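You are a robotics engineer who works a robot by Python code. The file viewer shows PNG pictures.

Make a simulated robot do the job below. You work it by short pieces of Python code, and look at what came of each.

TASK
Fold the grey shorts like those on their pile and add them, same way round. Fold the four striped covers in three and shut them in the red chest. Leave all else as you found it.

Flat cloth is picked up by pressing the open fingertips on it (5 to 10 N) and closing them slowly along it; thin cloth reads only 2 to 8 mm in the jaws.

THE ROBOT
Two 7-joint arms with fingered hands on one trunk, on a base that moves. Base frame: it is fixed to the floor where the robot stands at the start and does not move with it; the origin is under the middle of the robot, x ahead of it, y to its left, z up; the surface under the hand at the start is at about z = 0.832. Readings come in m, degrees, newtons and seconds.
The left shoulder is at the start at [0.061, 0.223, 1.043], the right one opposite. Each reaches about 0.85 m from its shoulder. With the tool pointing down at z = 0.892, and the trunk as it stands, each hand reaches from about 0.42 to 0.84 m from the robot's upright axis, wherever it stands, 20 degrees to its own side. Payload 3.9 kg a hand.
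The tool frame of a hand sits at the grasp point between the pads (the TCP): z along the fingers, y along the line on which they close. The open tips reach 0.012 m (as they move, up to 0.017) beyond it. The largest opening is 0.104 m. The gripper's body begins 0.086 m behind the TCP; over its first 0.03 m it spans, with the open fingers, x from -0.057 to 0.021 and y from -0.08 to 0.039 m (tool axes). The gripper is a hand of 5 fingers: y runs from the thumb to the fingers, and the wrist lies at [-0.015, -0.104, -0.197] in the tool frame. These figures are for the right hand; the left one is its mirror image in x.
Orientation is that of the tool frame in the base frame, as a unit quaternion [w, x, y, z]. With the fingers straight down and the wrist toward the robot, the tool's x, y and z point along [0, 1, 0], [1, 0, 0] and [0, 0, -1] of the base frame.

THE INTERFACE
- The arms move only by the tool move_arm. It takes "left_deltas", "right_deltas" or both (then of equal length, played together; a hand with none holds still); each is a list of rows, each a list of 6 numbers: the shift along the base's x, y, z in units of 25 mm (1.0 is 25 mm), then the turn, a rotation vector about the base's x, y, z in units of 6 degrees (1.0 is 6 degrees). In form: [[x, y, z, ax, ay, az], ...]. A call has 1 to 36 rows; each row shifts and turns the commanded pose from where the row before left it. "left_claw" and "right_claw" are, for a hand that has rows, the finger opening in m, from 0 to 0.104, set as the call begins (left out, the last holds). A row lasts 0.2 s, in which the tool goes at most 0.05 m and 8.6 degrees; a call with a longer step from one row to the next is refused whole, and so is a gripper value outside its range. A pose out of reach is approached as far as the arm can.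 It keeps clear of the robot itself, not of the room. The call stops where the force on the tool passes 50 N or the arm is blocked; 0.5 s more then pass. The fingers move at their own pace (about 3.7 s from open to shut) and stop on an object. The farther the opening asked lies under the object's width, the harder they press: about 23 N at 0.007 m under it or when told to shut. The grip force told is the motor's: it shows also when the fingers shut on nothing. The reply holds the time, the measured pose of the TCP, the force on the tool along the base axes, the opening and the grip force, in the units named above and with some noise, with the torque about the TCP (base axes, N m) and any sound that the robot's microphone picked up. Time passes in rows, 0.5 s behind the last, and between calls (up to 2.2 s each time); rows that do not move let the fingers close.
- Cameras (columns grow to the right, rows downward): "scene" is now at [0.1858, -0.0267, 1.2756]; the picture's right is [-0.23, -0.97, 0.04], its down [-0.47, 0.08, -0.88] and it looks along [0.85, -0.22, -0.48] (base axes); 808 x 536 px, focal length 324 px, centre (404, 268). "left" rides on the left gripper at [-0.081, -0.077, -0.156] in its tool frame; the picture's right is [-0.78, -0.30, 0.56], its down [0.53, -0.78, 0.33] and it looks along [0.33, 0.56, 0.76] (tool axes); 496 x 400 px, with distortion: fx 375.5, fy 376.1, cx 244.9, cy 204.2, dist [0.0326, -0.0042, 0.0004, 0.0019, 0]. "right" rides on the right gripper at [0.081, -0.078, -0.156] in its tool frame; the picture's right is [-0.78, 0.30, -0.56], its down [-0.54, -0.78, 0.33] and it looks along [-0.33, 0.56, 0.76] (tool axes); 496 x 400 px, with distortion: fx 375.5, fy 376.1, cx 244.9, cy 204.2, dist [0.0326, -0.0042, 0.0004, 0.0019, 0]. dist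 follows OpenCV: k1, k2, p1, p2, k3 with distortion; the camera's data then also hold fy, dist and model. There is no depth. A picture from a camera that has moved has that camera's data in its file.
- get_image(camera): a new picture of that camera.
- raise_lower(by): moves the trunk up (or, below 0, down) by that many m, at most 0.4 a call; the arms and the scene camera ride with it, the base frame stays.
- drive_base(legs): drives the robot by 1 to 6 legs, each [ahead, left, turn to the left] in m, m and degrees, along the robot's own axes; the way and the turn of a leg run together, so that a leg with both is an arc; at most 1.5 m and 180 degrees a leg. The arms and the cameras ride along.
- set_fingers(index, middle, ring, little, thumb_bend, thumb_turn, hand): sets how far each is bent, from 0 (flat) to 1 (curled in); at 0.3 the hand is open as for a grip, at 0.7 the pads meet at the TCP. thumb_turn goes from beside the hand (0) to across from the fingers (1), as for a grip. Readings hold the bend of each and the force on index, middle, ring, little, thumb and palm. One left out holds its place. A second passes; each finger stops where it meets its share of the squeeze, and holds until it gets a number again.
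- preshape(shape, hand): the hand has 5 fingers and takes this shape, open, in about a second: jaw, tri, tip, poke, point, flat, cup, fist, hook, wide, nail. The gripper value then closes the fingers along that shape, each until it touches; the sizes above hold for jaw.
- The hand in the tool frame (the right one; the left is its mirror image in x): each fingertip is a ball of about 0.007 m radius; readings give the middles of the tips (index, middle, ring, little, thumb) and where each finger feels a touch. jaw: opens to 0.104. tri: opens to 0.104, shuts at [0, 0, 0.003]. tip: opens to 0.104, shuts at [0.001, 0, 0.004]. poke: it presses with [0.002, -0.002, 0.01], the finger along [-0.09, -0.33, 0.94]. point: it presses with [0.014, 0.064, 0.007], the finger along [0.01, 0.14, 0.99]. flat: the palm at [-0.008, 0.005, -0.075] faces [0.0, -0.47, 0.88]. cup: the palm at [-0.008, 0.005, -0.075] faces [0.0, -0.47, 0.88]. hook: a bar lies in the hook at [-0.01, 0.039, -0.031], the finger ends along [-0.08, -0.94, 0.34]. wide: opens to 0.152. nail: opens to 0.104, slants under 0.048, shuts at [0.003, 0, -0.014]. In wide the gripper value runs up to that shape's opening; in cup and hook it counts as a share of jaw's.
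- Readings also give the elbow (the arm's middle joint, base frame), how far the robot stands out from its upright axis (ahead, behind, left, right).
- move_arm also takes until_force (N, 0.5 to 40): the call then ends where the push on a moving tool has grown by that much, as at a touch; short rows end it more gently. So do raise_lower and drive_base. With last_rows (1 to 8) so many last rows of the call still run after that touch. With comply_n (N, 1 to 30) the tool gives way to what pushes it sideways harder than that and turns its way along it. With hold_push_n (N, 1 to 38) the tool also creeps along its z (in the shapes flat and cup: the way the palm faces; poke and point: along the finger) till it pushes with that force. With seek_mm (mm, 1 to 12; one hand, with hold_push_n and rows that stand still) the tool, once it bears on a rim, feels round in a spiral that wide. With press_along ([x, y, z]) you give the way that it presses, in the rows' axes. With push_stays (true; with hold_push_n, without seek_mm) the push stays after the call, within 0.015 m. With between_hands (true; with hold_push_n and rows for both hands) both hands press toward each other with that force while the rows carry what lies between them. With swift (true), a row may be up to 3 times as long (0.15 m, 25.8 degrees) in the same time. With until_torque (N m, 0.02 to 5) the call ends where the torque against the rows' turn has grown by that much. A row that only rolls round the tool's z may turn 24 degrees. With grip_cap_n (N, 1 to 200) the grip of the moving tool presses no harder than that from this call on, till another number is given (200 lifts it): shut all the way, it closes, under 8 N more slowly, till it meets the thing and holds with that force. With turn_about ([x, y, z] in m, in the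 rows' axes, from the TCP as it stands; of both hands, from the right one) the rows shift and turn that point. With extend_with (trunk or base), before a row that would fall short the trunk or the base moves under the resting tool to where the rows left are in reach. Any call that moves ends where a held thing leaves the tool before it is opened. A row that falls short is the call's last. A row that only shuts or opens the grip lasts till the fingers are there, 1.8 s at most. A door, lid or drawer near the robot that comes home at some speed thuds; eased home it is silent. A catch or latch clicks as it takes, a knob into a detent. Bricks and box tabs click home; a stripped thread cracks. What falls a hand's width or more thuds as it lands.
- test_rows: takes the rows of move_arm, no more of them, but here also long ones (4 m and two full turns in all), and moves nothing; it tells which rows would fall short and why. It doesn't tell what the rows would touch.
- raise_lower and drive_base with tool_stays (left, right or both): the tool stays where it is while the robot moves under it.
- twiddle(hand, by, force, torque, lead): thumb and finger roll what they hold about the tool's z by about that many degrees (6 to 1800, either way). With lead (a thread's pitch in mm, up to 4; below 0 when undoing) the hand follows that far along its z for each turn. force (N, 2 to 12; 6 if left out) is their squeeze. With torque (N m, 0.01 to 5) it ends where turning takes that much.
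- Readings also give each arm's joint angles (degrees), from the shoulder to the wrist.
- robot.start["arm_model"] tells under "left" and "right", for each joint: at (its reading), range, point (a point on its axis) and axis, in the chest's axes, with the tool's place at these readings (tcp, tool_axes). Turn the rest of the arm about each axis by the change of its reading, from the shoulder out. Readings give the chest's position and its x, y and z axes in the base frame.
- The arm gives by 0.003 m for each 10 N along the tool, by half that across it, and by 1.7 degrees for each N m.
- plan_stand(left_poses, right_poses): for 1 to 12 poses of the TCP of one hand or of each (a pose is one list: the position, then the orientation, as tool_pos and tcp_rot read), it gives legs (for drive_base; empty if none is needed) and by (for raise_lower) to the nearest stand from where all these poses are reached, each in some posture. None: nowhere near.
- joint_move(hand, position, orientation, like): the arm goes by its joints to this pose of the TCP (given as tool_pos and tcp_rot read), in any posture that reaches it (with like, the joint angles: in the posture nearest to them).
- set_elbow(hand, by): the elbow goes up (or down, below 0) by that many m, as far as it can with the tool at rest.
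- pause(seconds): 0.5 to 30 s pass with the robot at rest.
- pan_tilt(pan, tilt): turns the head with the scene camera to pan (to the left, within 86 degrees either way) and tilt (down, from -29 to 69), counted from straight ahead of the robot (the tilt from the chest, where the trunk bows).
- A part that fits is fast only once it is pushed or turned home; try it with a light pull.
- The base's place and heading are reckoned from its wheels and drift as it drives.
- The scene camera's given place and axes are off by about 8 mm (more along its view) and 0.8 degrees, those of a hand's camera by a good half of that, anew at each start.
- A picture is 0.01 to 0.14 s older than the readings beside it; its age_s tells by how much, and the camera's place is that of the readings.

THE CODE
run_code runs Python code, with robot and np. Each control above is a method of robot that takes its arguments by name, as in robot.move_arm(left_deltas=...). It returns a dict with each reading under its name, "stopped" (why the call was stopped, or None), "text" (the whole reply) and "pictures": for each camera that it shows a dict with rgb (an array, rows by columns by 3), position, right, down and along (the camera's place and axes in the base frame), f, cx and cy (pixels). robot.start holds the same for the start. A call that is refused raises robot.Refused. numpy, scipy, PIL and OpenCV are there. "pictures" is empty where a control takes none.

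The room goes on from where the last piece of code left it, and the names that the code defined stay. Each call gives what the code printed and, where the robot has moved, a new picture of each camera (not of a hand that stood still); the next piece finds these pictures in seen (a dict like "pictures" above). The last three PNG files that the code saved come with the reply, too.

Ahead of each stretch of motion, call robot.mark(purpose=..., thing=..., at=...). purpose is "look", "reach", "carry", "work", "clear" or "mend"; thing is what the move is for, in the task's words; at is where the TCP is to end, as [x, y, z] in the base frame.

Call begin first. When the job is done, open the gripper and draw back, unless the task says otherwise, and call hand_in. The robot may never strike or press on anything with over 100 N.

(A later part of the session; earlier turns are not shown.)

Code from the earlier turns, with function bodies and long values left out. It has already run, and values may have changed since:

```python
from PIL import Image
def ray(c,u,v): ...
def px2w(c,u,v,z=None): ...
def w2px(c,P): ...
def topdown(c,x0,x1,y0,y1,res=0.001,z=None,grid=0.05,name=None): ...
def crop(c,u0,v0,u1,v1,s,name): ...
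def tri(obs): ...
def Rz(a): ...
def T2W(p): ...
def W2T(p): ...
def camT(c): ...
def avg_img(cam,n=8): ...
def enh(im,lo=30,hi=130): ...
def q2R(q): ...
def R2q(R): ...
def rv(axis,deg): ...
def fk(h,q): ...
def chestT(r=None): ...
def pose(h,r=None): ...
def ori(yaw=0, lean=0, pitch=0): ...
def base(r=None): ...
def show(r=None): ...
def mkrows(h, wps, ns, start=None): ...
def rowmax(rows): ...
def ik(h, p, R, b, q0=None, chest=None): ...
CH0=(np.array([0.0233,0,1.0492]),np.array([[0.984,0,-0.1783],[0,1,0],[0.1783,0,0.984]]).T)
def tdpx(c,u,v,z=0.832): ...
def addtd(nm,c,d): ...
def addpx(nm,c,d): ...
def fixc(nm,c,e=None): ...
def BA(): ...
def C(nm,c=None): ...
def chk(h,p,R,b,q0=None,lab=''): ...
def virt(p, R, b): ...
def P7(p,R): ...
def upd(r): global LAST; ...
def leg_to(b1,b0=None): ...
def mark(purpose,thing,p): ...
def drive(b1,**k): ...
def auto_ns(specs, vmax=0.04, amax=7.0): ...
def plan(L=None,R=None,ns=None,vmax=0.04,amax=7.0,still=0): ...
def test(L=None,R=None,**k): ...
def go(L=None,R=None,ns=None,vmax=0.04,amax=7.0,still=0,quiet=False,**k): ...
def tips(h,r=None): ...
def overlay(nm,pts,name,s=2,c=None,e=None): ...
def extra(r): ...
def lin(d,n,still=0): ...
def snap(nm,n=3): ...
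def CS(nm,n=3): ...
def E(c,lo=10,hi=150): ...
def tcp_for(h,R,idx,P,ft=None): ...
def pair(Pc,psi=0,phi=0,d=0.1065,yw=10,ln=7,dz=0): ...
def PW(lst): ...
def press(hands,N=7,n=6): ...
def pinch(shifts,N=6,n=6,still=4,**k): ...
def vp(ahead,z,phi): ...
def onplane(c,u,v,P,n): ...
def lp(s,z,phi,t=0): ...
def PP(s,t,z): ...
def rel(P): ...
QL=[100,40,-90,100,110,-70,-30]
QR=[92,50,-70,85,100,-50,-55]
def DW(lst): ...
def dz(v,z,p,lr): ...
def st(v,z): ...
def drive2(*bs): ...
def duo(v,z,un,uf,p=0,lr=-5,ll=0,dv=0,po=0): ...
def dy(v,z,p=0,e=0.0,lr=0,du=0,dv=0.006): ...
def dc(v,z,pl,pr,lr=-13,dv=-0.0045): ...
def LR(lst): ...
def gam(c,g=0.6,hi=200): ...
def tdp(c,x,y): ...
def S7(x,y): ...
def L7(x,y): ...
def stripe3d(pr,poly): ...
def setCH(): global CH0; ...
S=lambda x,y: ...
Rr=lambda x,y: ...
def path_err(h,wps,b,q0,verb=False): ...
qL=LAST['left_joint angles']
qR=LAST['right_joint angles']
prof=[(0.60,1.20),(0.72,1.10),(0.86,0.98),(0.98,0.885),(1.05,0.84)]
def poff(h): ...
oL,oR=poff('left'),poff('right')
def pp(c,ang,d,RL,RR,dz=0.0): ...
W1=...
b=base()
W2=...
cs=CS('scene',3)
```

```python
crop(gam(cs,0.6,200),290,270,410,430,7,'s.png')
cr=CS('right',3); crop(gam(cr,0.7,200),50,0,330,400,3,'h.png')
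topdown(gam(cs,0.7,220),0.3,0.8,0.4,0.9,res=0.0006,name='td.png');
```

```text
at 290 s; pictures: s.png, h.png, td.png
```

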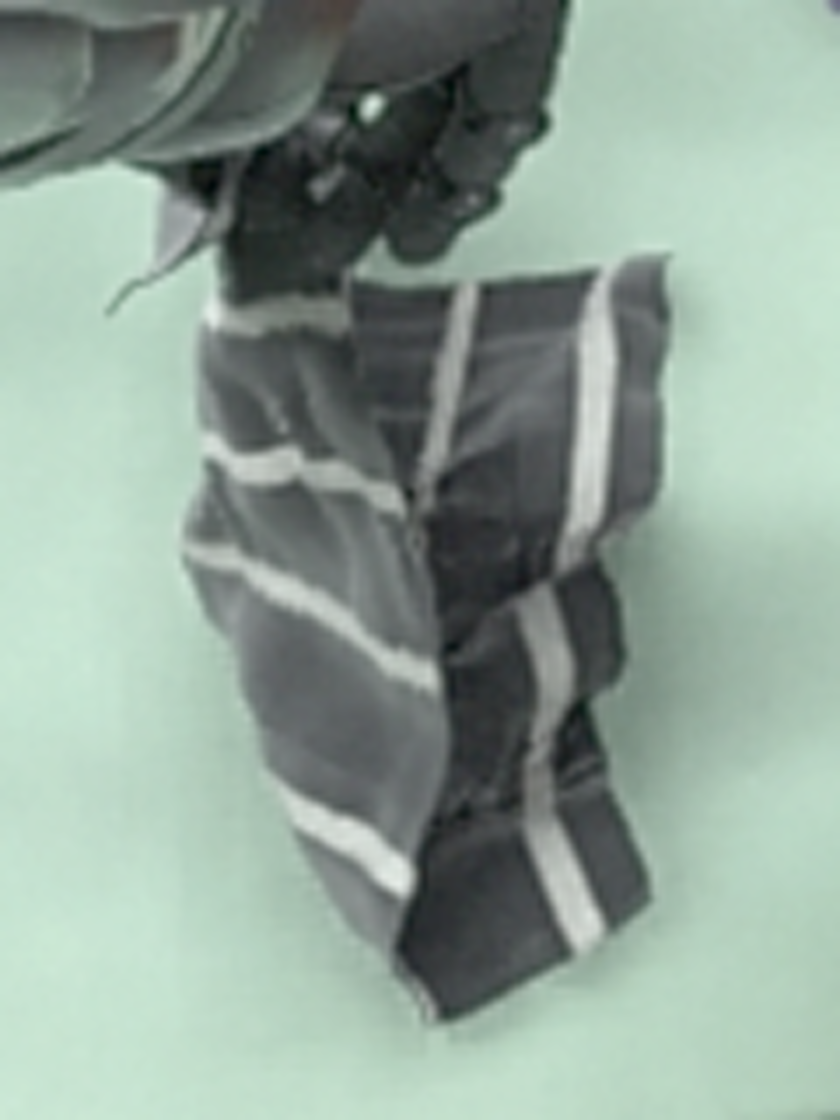

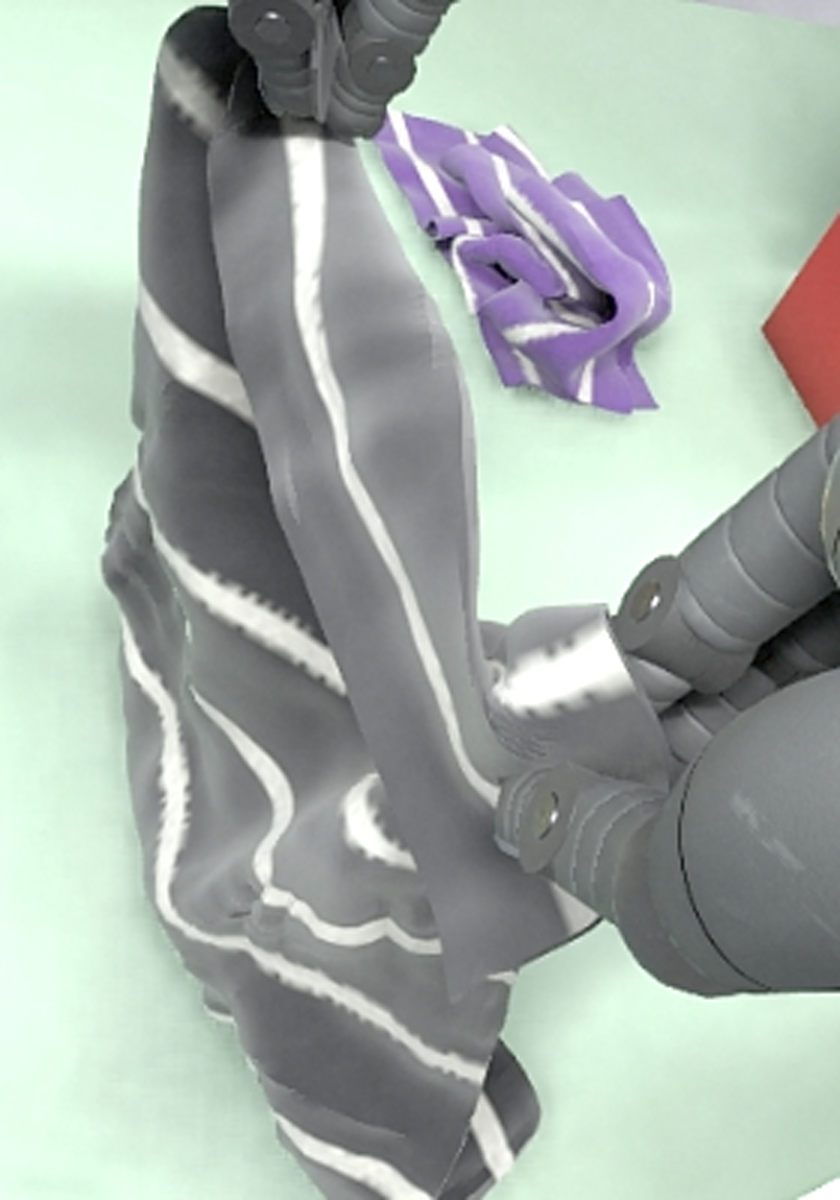

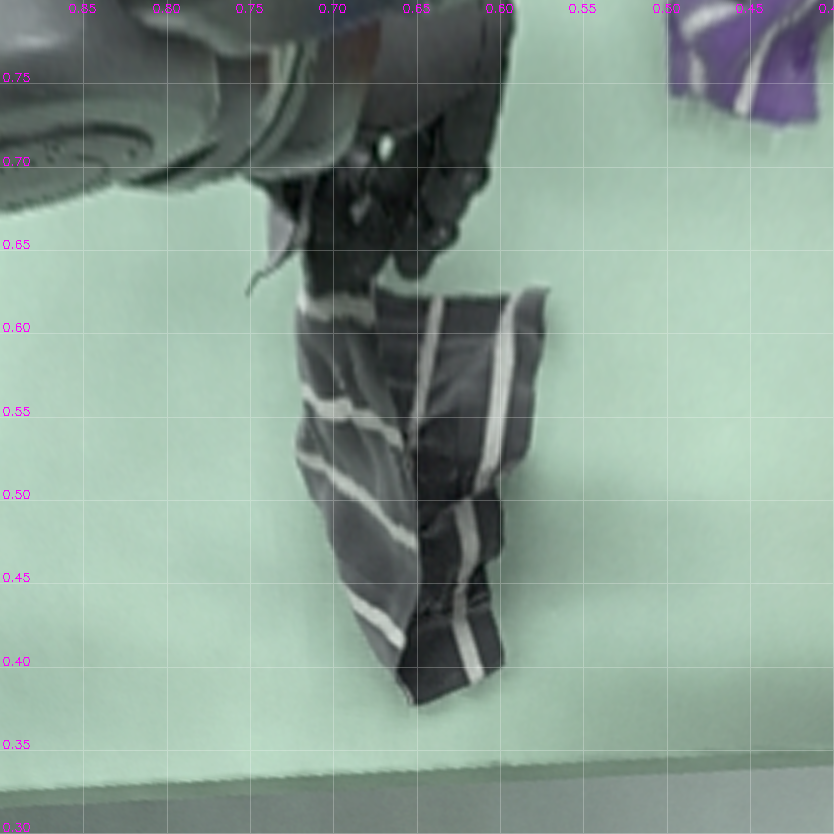

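```python
mark('work','black striped cover',pose('left')[0]+[0.012,0.25,0])
r=drive((-0.01,0.87,-3.8)); show(); extra(r)
cs=CS('scene',3); crop(gam(cs,0.6,200),280,250,480,430,6,'s.png')
topdown(gam(cs,0.7,220),0.3,0.8,0.55,1.1,res=0.0006,name='td.png');
```

```text
t 292.8 stopped None base [-0.006  0.872 -3.9  ]
  left [0.6146 0.9257 1.0738] y [ 0.02 -0.99  0.14] z [ 0.11 -0.14 -0.98] F [-1.5 -0.3 -0.1] w 0.0 gf 22.7 ff [0.0, 0.0, 0.1, 0.0, 0.0, 0.1] elb [0.35 1.16 1.12] q [85.2, 18.2, -44.0, 54.0, 90.1, -88.4, -54.8]
  right [0.4412 0.9238 1.0621] y [ 0.79 -0.6   0.1 ] z [ 0.23  0.15 -0.96] F [1.5 0.2 0.1] w 0.0 gf 23.1 ff [0.0, 0.1, 0.1, 0.1, 0.1, 0.0] elb [0.29 0.65 1.31] q [121.4, 0.6, -100.0, 102.5, 75.5, -94.7, 137.4]
at 293 s; pictures: scene, right, left, s.png, td.png
```

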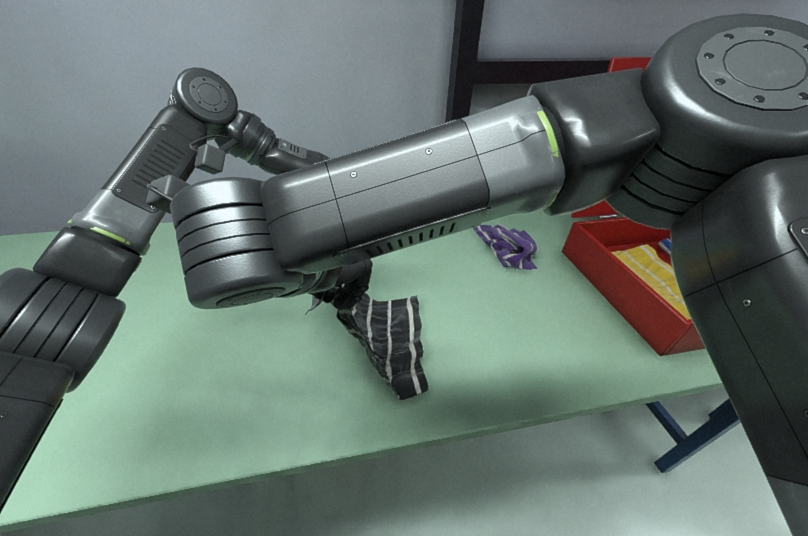

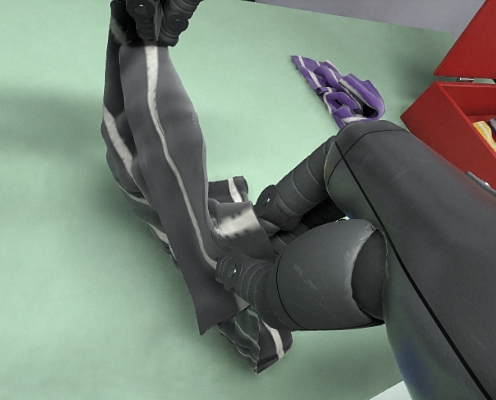

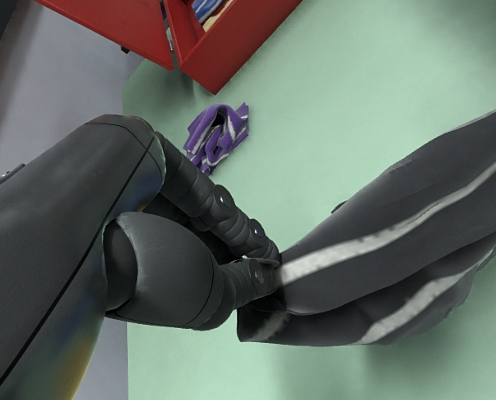

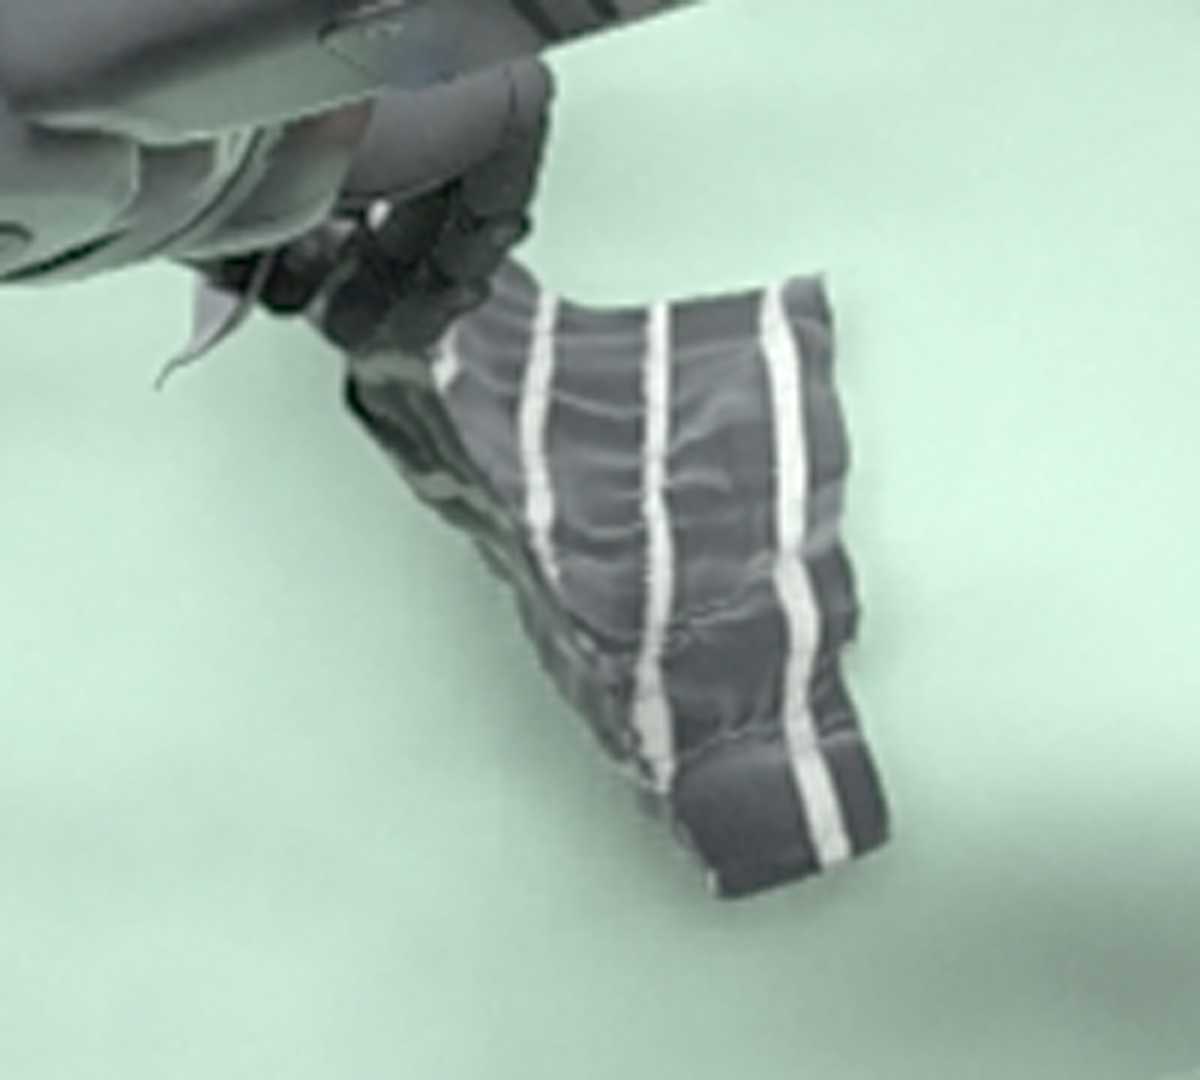

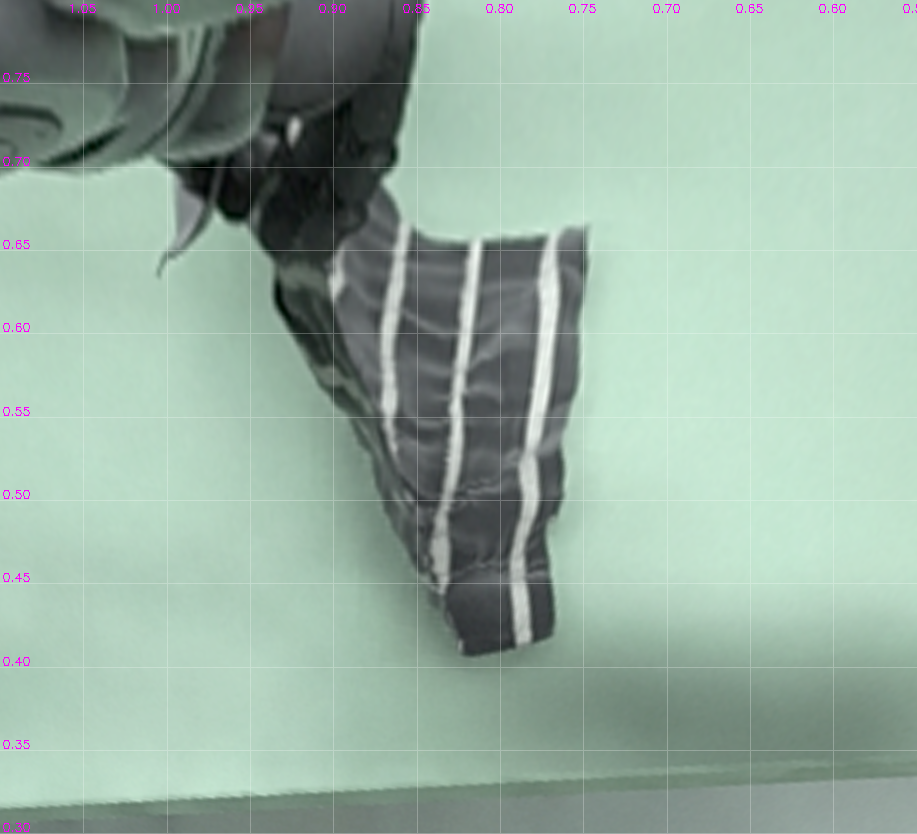

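```python
W2=[pp((0.523,1.0,0.95),3,0.165,ori(-88,3,8),ori(-35,15,4),0.0),pp((0.518,1.06,0.875),7,0.166,ori(-86,0,8),ori(-33,15,2),0.0),pp((0.515,1.09,0.845),9,0.167,ori(-85,0,8),ori(-31,15,0),0.0)]
t=test(**LR(W2),ns=[4,3,2])
if 'every row is in reach' in t['text']:
    mark('work','black striped cover',W2[-1][0][0])
    r=go(**LR(W2),ns=[4,3,2])
    cs=CS('scene',3); crop(gam(cs,0.6,200),200,230,480,450,5,'s.png')
    topdown(gam(cs,0.7,220),0.3,0.8,0.7,1.25,res=0.0006,name='td.png');
```

```text
TEST every row is in reach
left fingertips at the last pose, as now bent (base frame): [[0.961, 0.794, 0.845], [0.979, 0.792, 0.845], [0.996, 0.787, 0.848], [1.009, 0.783, 0.861], [0.971, 0.802, 0.845]]
right fingertips at the last pose, as now bent (base frame): [[0.81, 0.834, 0.843], [0.792, 0.83, 0.841], [0.777, 0.819, 0.84], [0.765, 0.806, 0.847], [0.801, 0.837, 0.846]]
t 295.6 stopped None base [-0.006  0.872 -3.9  ]
  left [0.6008 1.1005 0.848 ] y [ 0.09 -0.99  0.13] z [ 0.01 -0.13 -0.99] F [-1.2 -0.4  0.2] w 0.0 gf 23.4 ff [0.1, 0.0, 0.0, 0.1, 0.1, 0.1] elb [0.3  1.24 1.03] q [63.8, 32.0, -40.7, 45.4, 93.9, -85.4, -80.5]
  right [0.4285 1.0725 0.8472] y [ 0.85 -0.52 -0.  ] z [ 0.13  0.22 -0.97] F [1.1 0.2 0.2] w 0.0 gf 23.2 ff [0.0, 0.0, 0.1, 0.1, 0.0, 0.0] elb [0.29 0.77 1.05] q [73.6, -20.7, -93.8, 74.1, 33.1, -97.3, 126.4]
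  >> ["left joints allow a turn about the tool's z of: [20.0, -160.0]", "right joints allow a turn about the tool's z of: [0.0, -160.0]"]
at 296 s; pictures: scene, right, left, s.png, td.png
```

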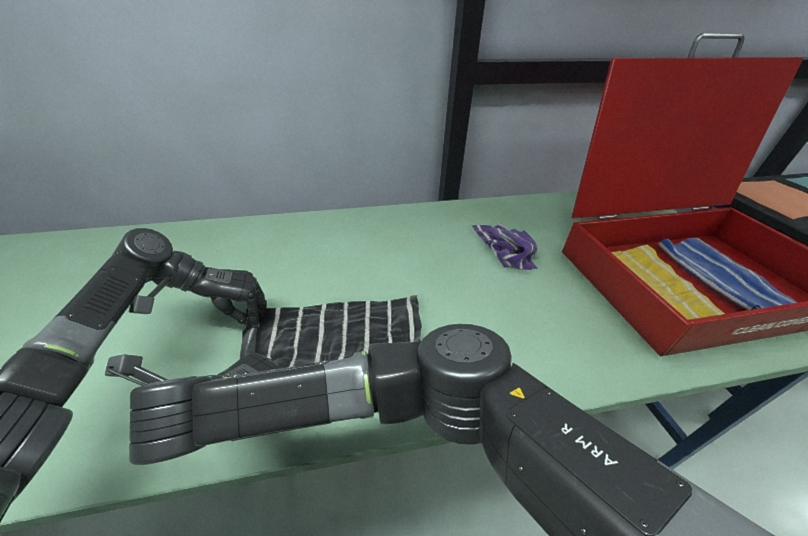

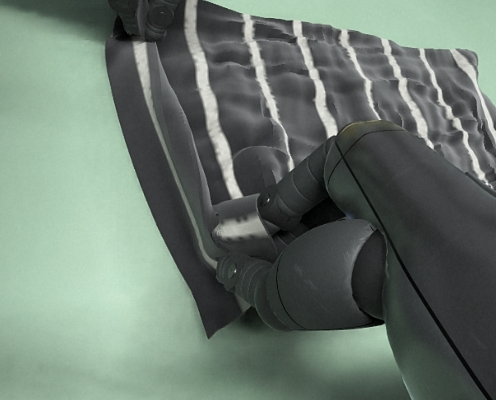

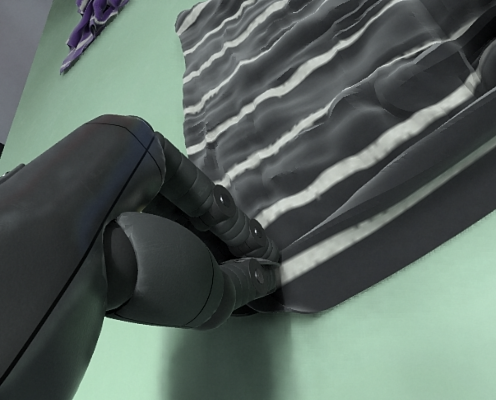

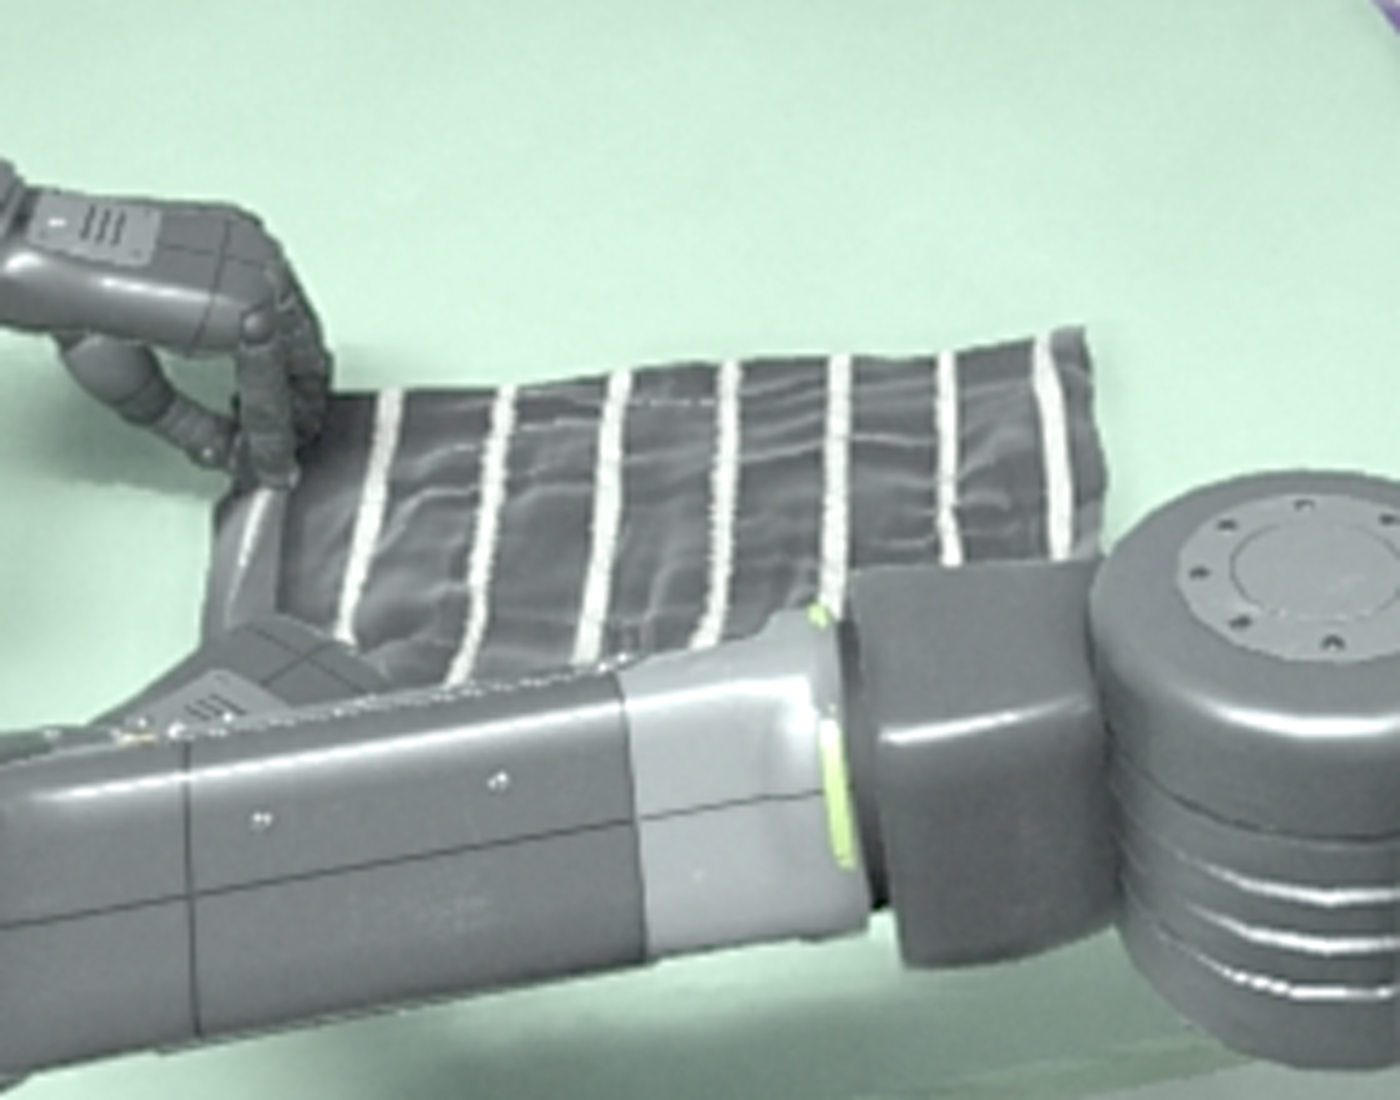

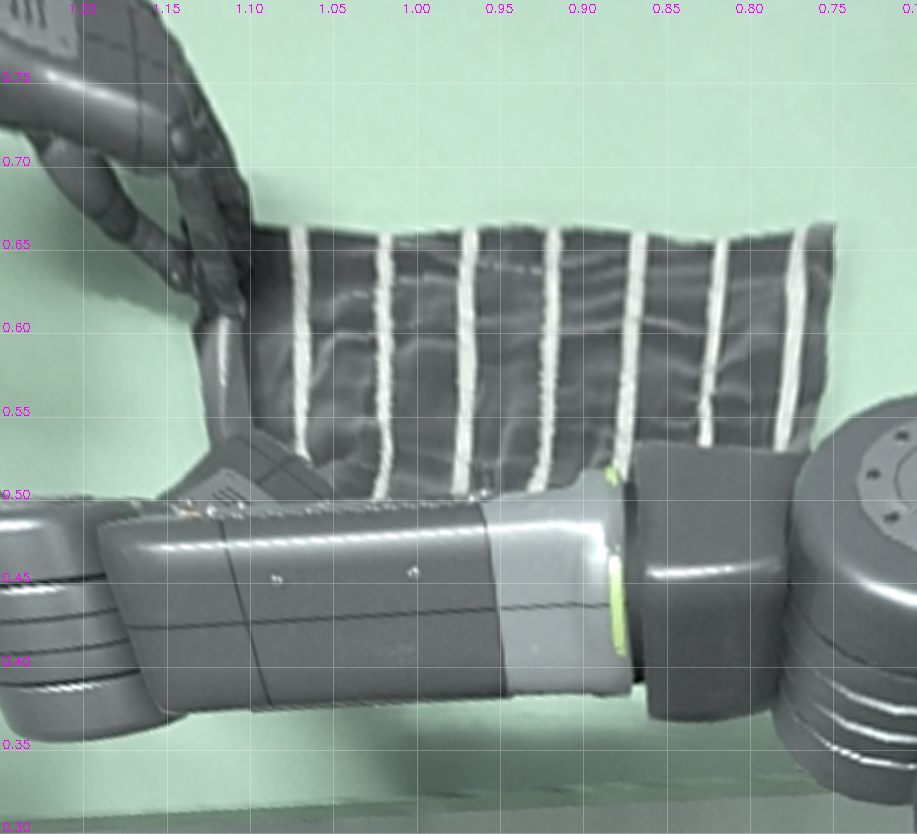

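```python
mark('work','black striped cover',pose('left')[0]+[0.0,0.105,0])
r=drive((-0.008,0.977,-3.9)); show(); extra(r)
cs=CS('scene',3); cl=CS('left',3); cr=CS('right',3)
Image.fromarray(np.hstack([gam(cl,0.6,170)['rgb'],gam(cr,0.6,170)['rgb']])).resize((1984,800),Image.BICUBIC).save('h.png')
topdown(gam(cs,0.7,220),0.3,0.8,0.7,1.3,res=0.0006,name='td.png');
```

```text
t 297.5 stopped None base [-0.01   0.982 -3.7  ]
  left [0.5979 1.2064 0.8483] y [ 0.09 -0.99  0.13] z [ 0.01 -0.13 -0.99] F [-1.1 -0.3  0. ] w 0.0 gf 23.1 ff [0.0, 0.0, 0.0, 0.0, 0.0, 0.1] elb [0.3  1.35 1.03] q [63.9, 32.0, -40.8, 45.5, 93.9, -85.4, -80.4]
  right [0.4254 1.1785 0.847 ] y [ 0.86 -0.52 -0.  ] z [ 0.13  0.22 -0.97] F [1.4 0.1 0. ] w 0.0 gf 23.0 ff [0.0, 0.1, 0.1, 0.0, 0.0, 0.1] elb [0.29 0.87 1.05] q [73.6, -20.7, -93.9, 74.1, 33.1, -97.3, 126.4]
at 298 s; pictures: scene, right, left, h.png, td.png
```

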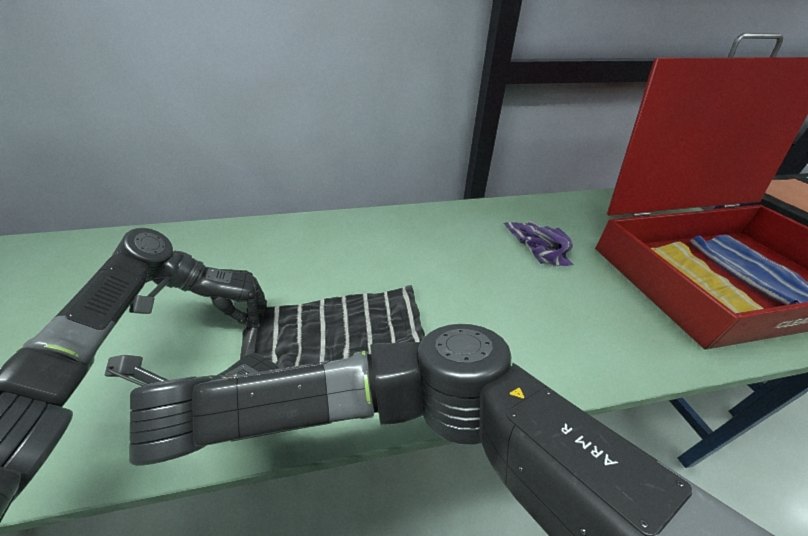

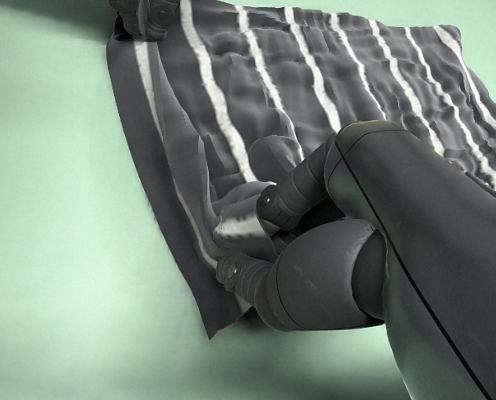

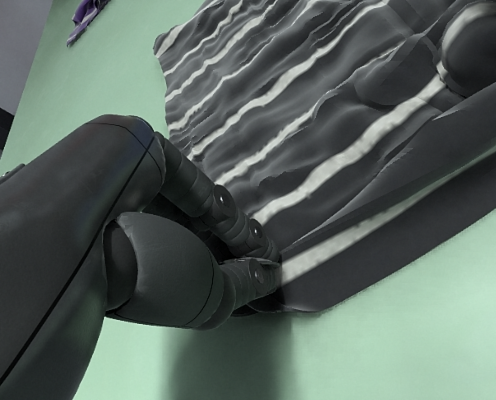

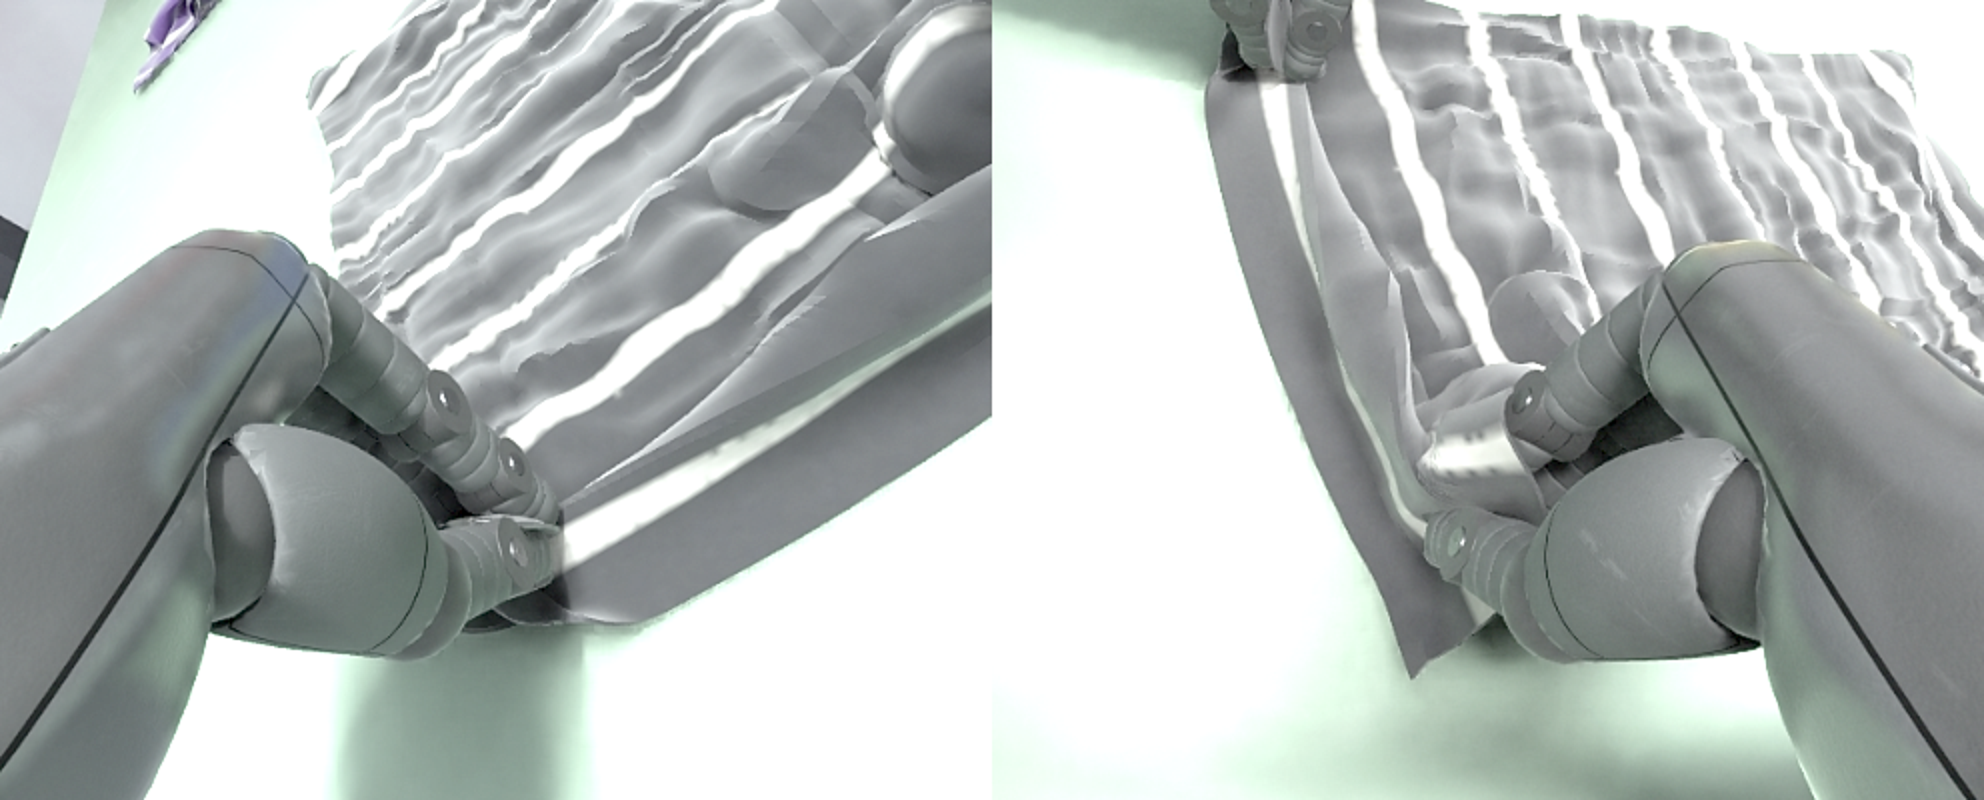

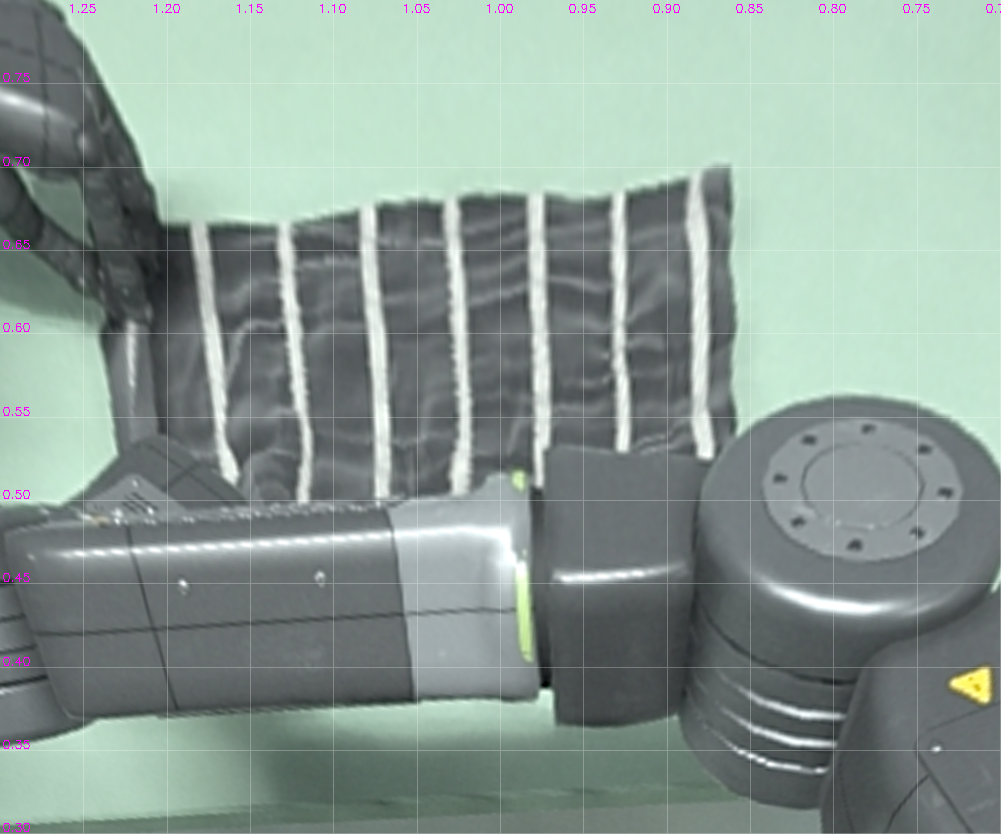

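```python
p,R=pose('left')
mark('clear','black striped cover',p+[0.005,0.02,0.012])
r=go(L=[(p+[0.002,0.008,0.002],R),(p+[0.005,0.02,0.012],R)],ns=[4,3],left_claw=0.05)
cs=CS('scene',3); cl=CS('left',3); cr=CS('right',3)
Image.fromarray(np.hstack([gam(cl,0.7,190)['rgb'],gam(cr,0.7,190)['rgb']])).resize((1984,800),Image.BICUBIC).save('h.png')
topdown(gam(cs,0.7,220),0.3,0.8,0.8,1.4,res=0.0006,name='td.png');
```

```text
t 299.6 stopped None base [-0.01   0.982 -3.7  ]
  left [0.6029 1.2263 0.8604] y [ 0.09 -0.99  0.13] z [ 0.01 -0.13 -0.99] F [-0.8 -0.3 -0.3] w 0.0496 gf 0.0 ff [0.1, 0.0, 0.0, 0.0, 0.0, 0.0] elb [0.3  1.35 1.04] q [66.4, 32.2, -40.4, 41.2, 93.9, -87.9, -83.0]
  right [0.4254 1.1788 0.847 ] y [ 0.86 -0.52 -0.  ] z [ 0.13  0.22 -0.97] F [0.7 0.2 0.3] w 0.0 gf 23.1 ff [0.0, 0.0, 0.0, 0.0, 0.0, 0.0] elb [0.29 0.87 1.05] q [73.6, -20.7, -93.9, 74.1, 33.1, -97.3, 126.4]
  >> ["left joints allow a turn about the tool's z of: [10.0, -190.0]"]
at 300 s; pictures: scene, left, h.png, td.png
```

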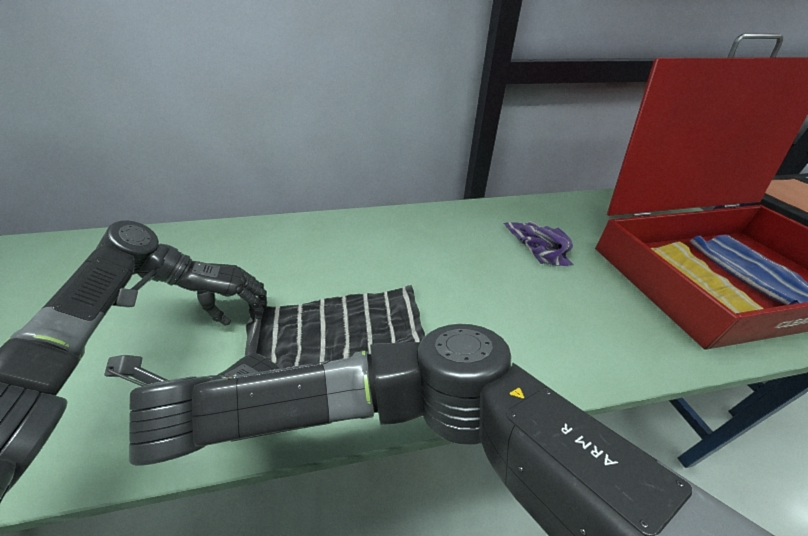

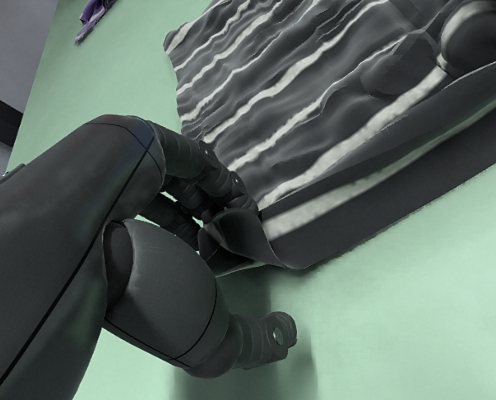

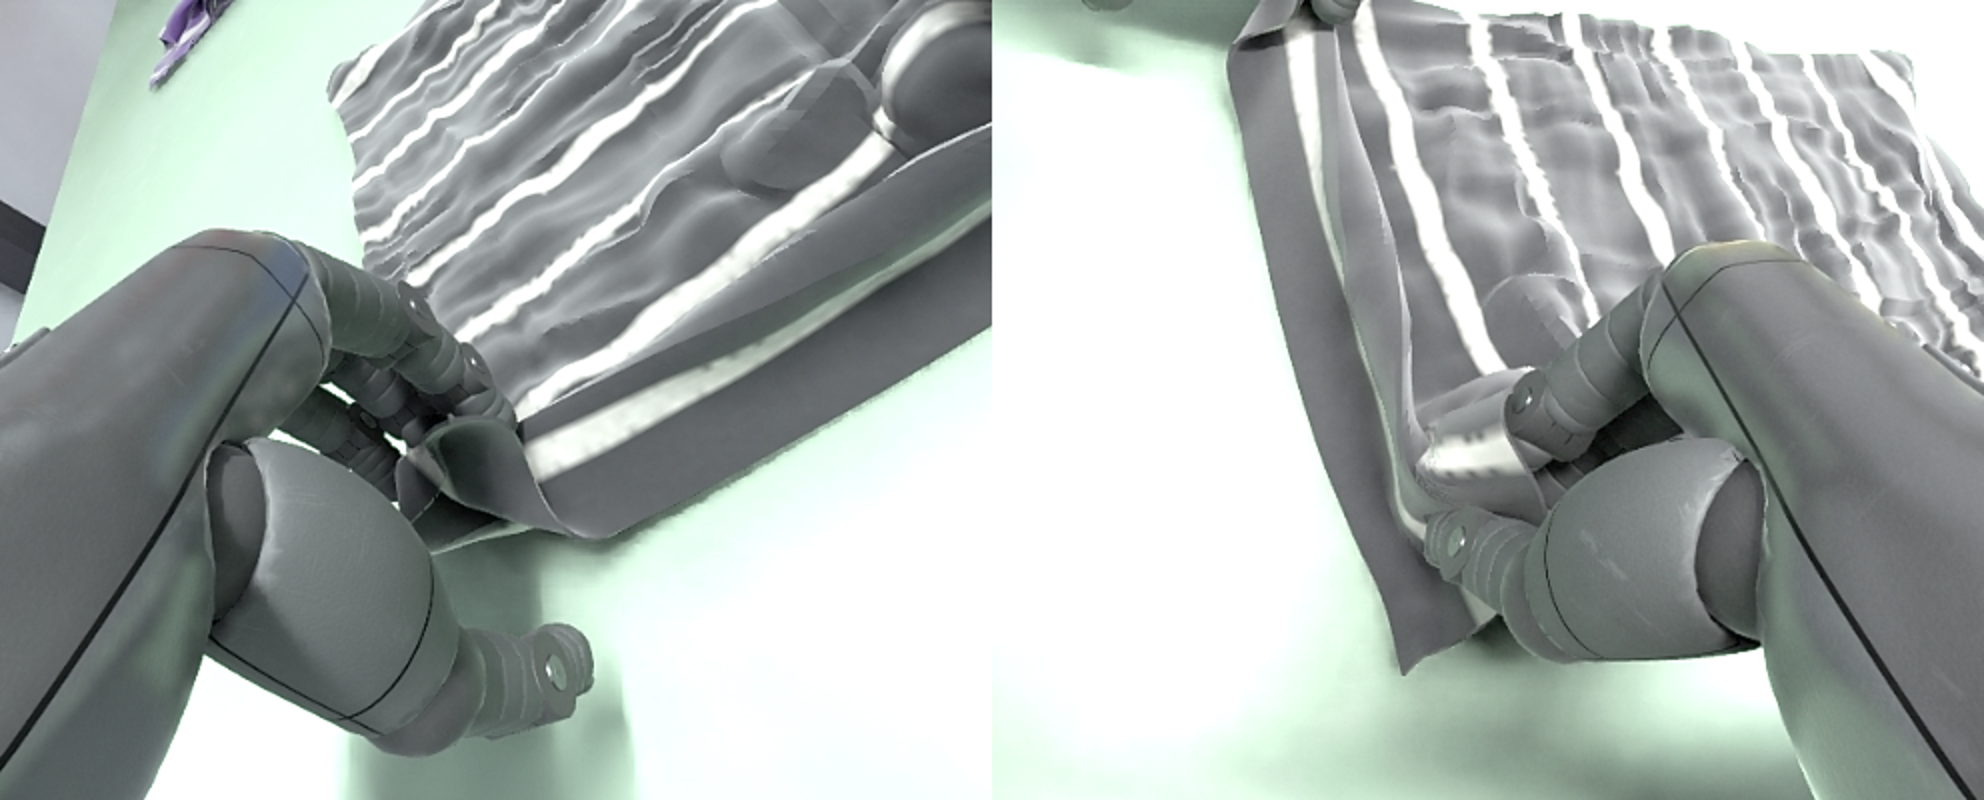

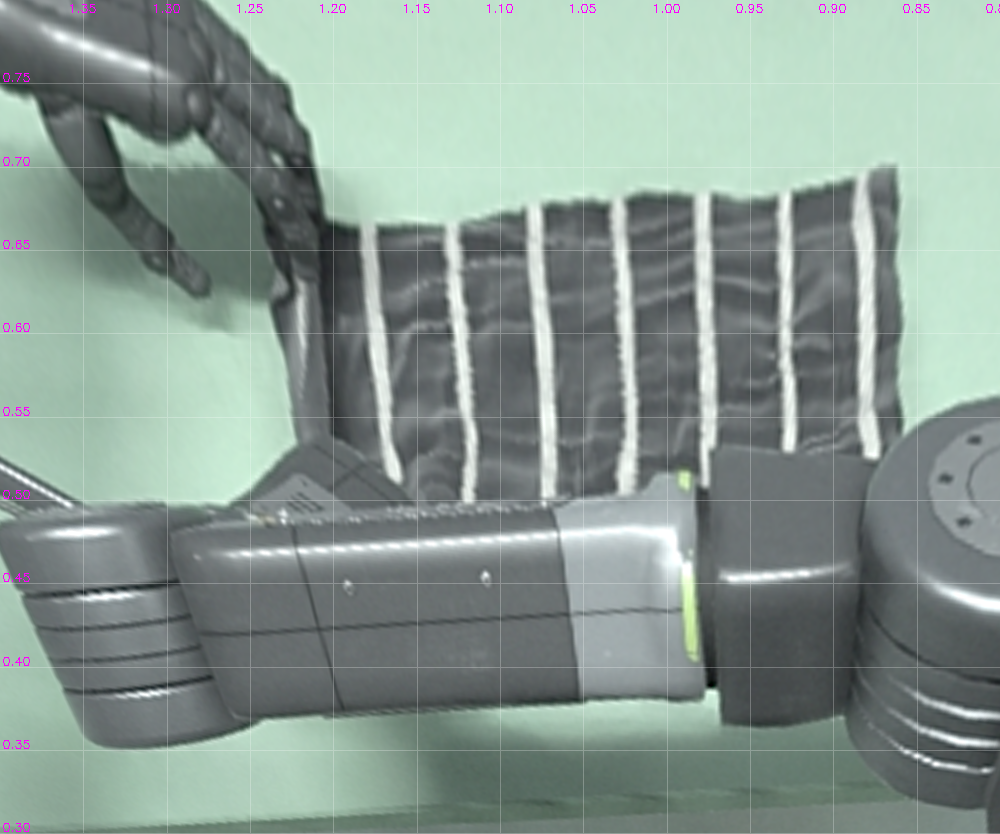

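```python
p,R=pose('right'); pl,Rl=pose('left')
WR=[(p+[-0.004,0.003,0.002],R),(p+[-0.02,0.0,0.03],R),(p+[0.0,-0.06,0.075],ori(-5,10,0)),([0.53,0.97,0.93],ori(35,3,0))]
WL=[(pl+[0.0,0.0,0.008],Rl),(pl+[0.0,0.005,0.03],Rl),(pl+[-0.01,0.03,0.06],ori(-82,0,5)),([0.57,1.29,0.93],ori(-80,0,3))]
t=test(L=WL,R=WR,ns=[4,2,4,6])
if 'every row is in reach' in t['text']:
    mark('clear','black striped cover',WR[-1][0])
    r=go(L=WL,R=WR,ns=[4,2,4,6],right_claw=0.04)
    cs=CS('scene',3); cl=CS('left',3); cr=CS('right',3)
    Image.fromarray(np.hstack([gam(cl,0.7,190)['rgb'],gam(cr,0.7,190)['rgb']])).resize((1984,800),Image.BICUBIC).save('h.png')
    topdown(gam(cs,0.7,220),0.3,0.8,0.8,1.4,res=0.0006,name='td.png');
```

```text
TEST every row is in reach
left fingertips at the last pose, as now bent (base frame): [[0.999, 0.952, 0.928], [1.015, 0.949, 0.928], [1.031, 0.946, 0.932], [1.046, 0.94, 0.944], [1.018, 1.015, 0.925]]
right fingertips at the last pose, as now bent (base frame): [[0.861, 0.71, 0.924], [0.856, 0.691, 0.926], [0.86, 0.673, 0.928], [0.867, 0.659, 0.94], [0.853, 0.704, 0.929]]
t 303.2 stopped None base [-0.01   0.982 -3.7  ]
  left [0.5699 1.2895 0.9295] y [ 0.17 -0.98  0.06] z [ 0.01 -0.05 -1.  ] F [ 0.1 -0.3 -0.2] w 0.0496 gf 0.1 ff [0.0, 0.0, 0.0, 0.1, 0.0, 0.1] elb [0.27 1.41 1.06] q [65.3, 44.6, -37.2, 58.5, 94.2, -92.7, -70.2]
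  right [0.5305 0.9701 0.9307] y [ 0.82  0.57 -0.  ] z [-0.03  0.05 -1.  ] F [ 0.1 -0.1  0. ] w 0.0402 gf 0.1 ff [0.0, 0.0, 0.1, 0.0, 0.1, 0.0] elb [0.3  0.63 1.12] q [86.7, 22.8, -85.7, 89.8, 67.3, -58.1, 33.7]
  >> ["left joints allow a turn about the tool's z of: [40.0, -230.0]", "right joints allow a turn about the tool's z of: [140.0, -90.0]"]
at 303 s; pictures: scene, right, left, h.png, td.png
```

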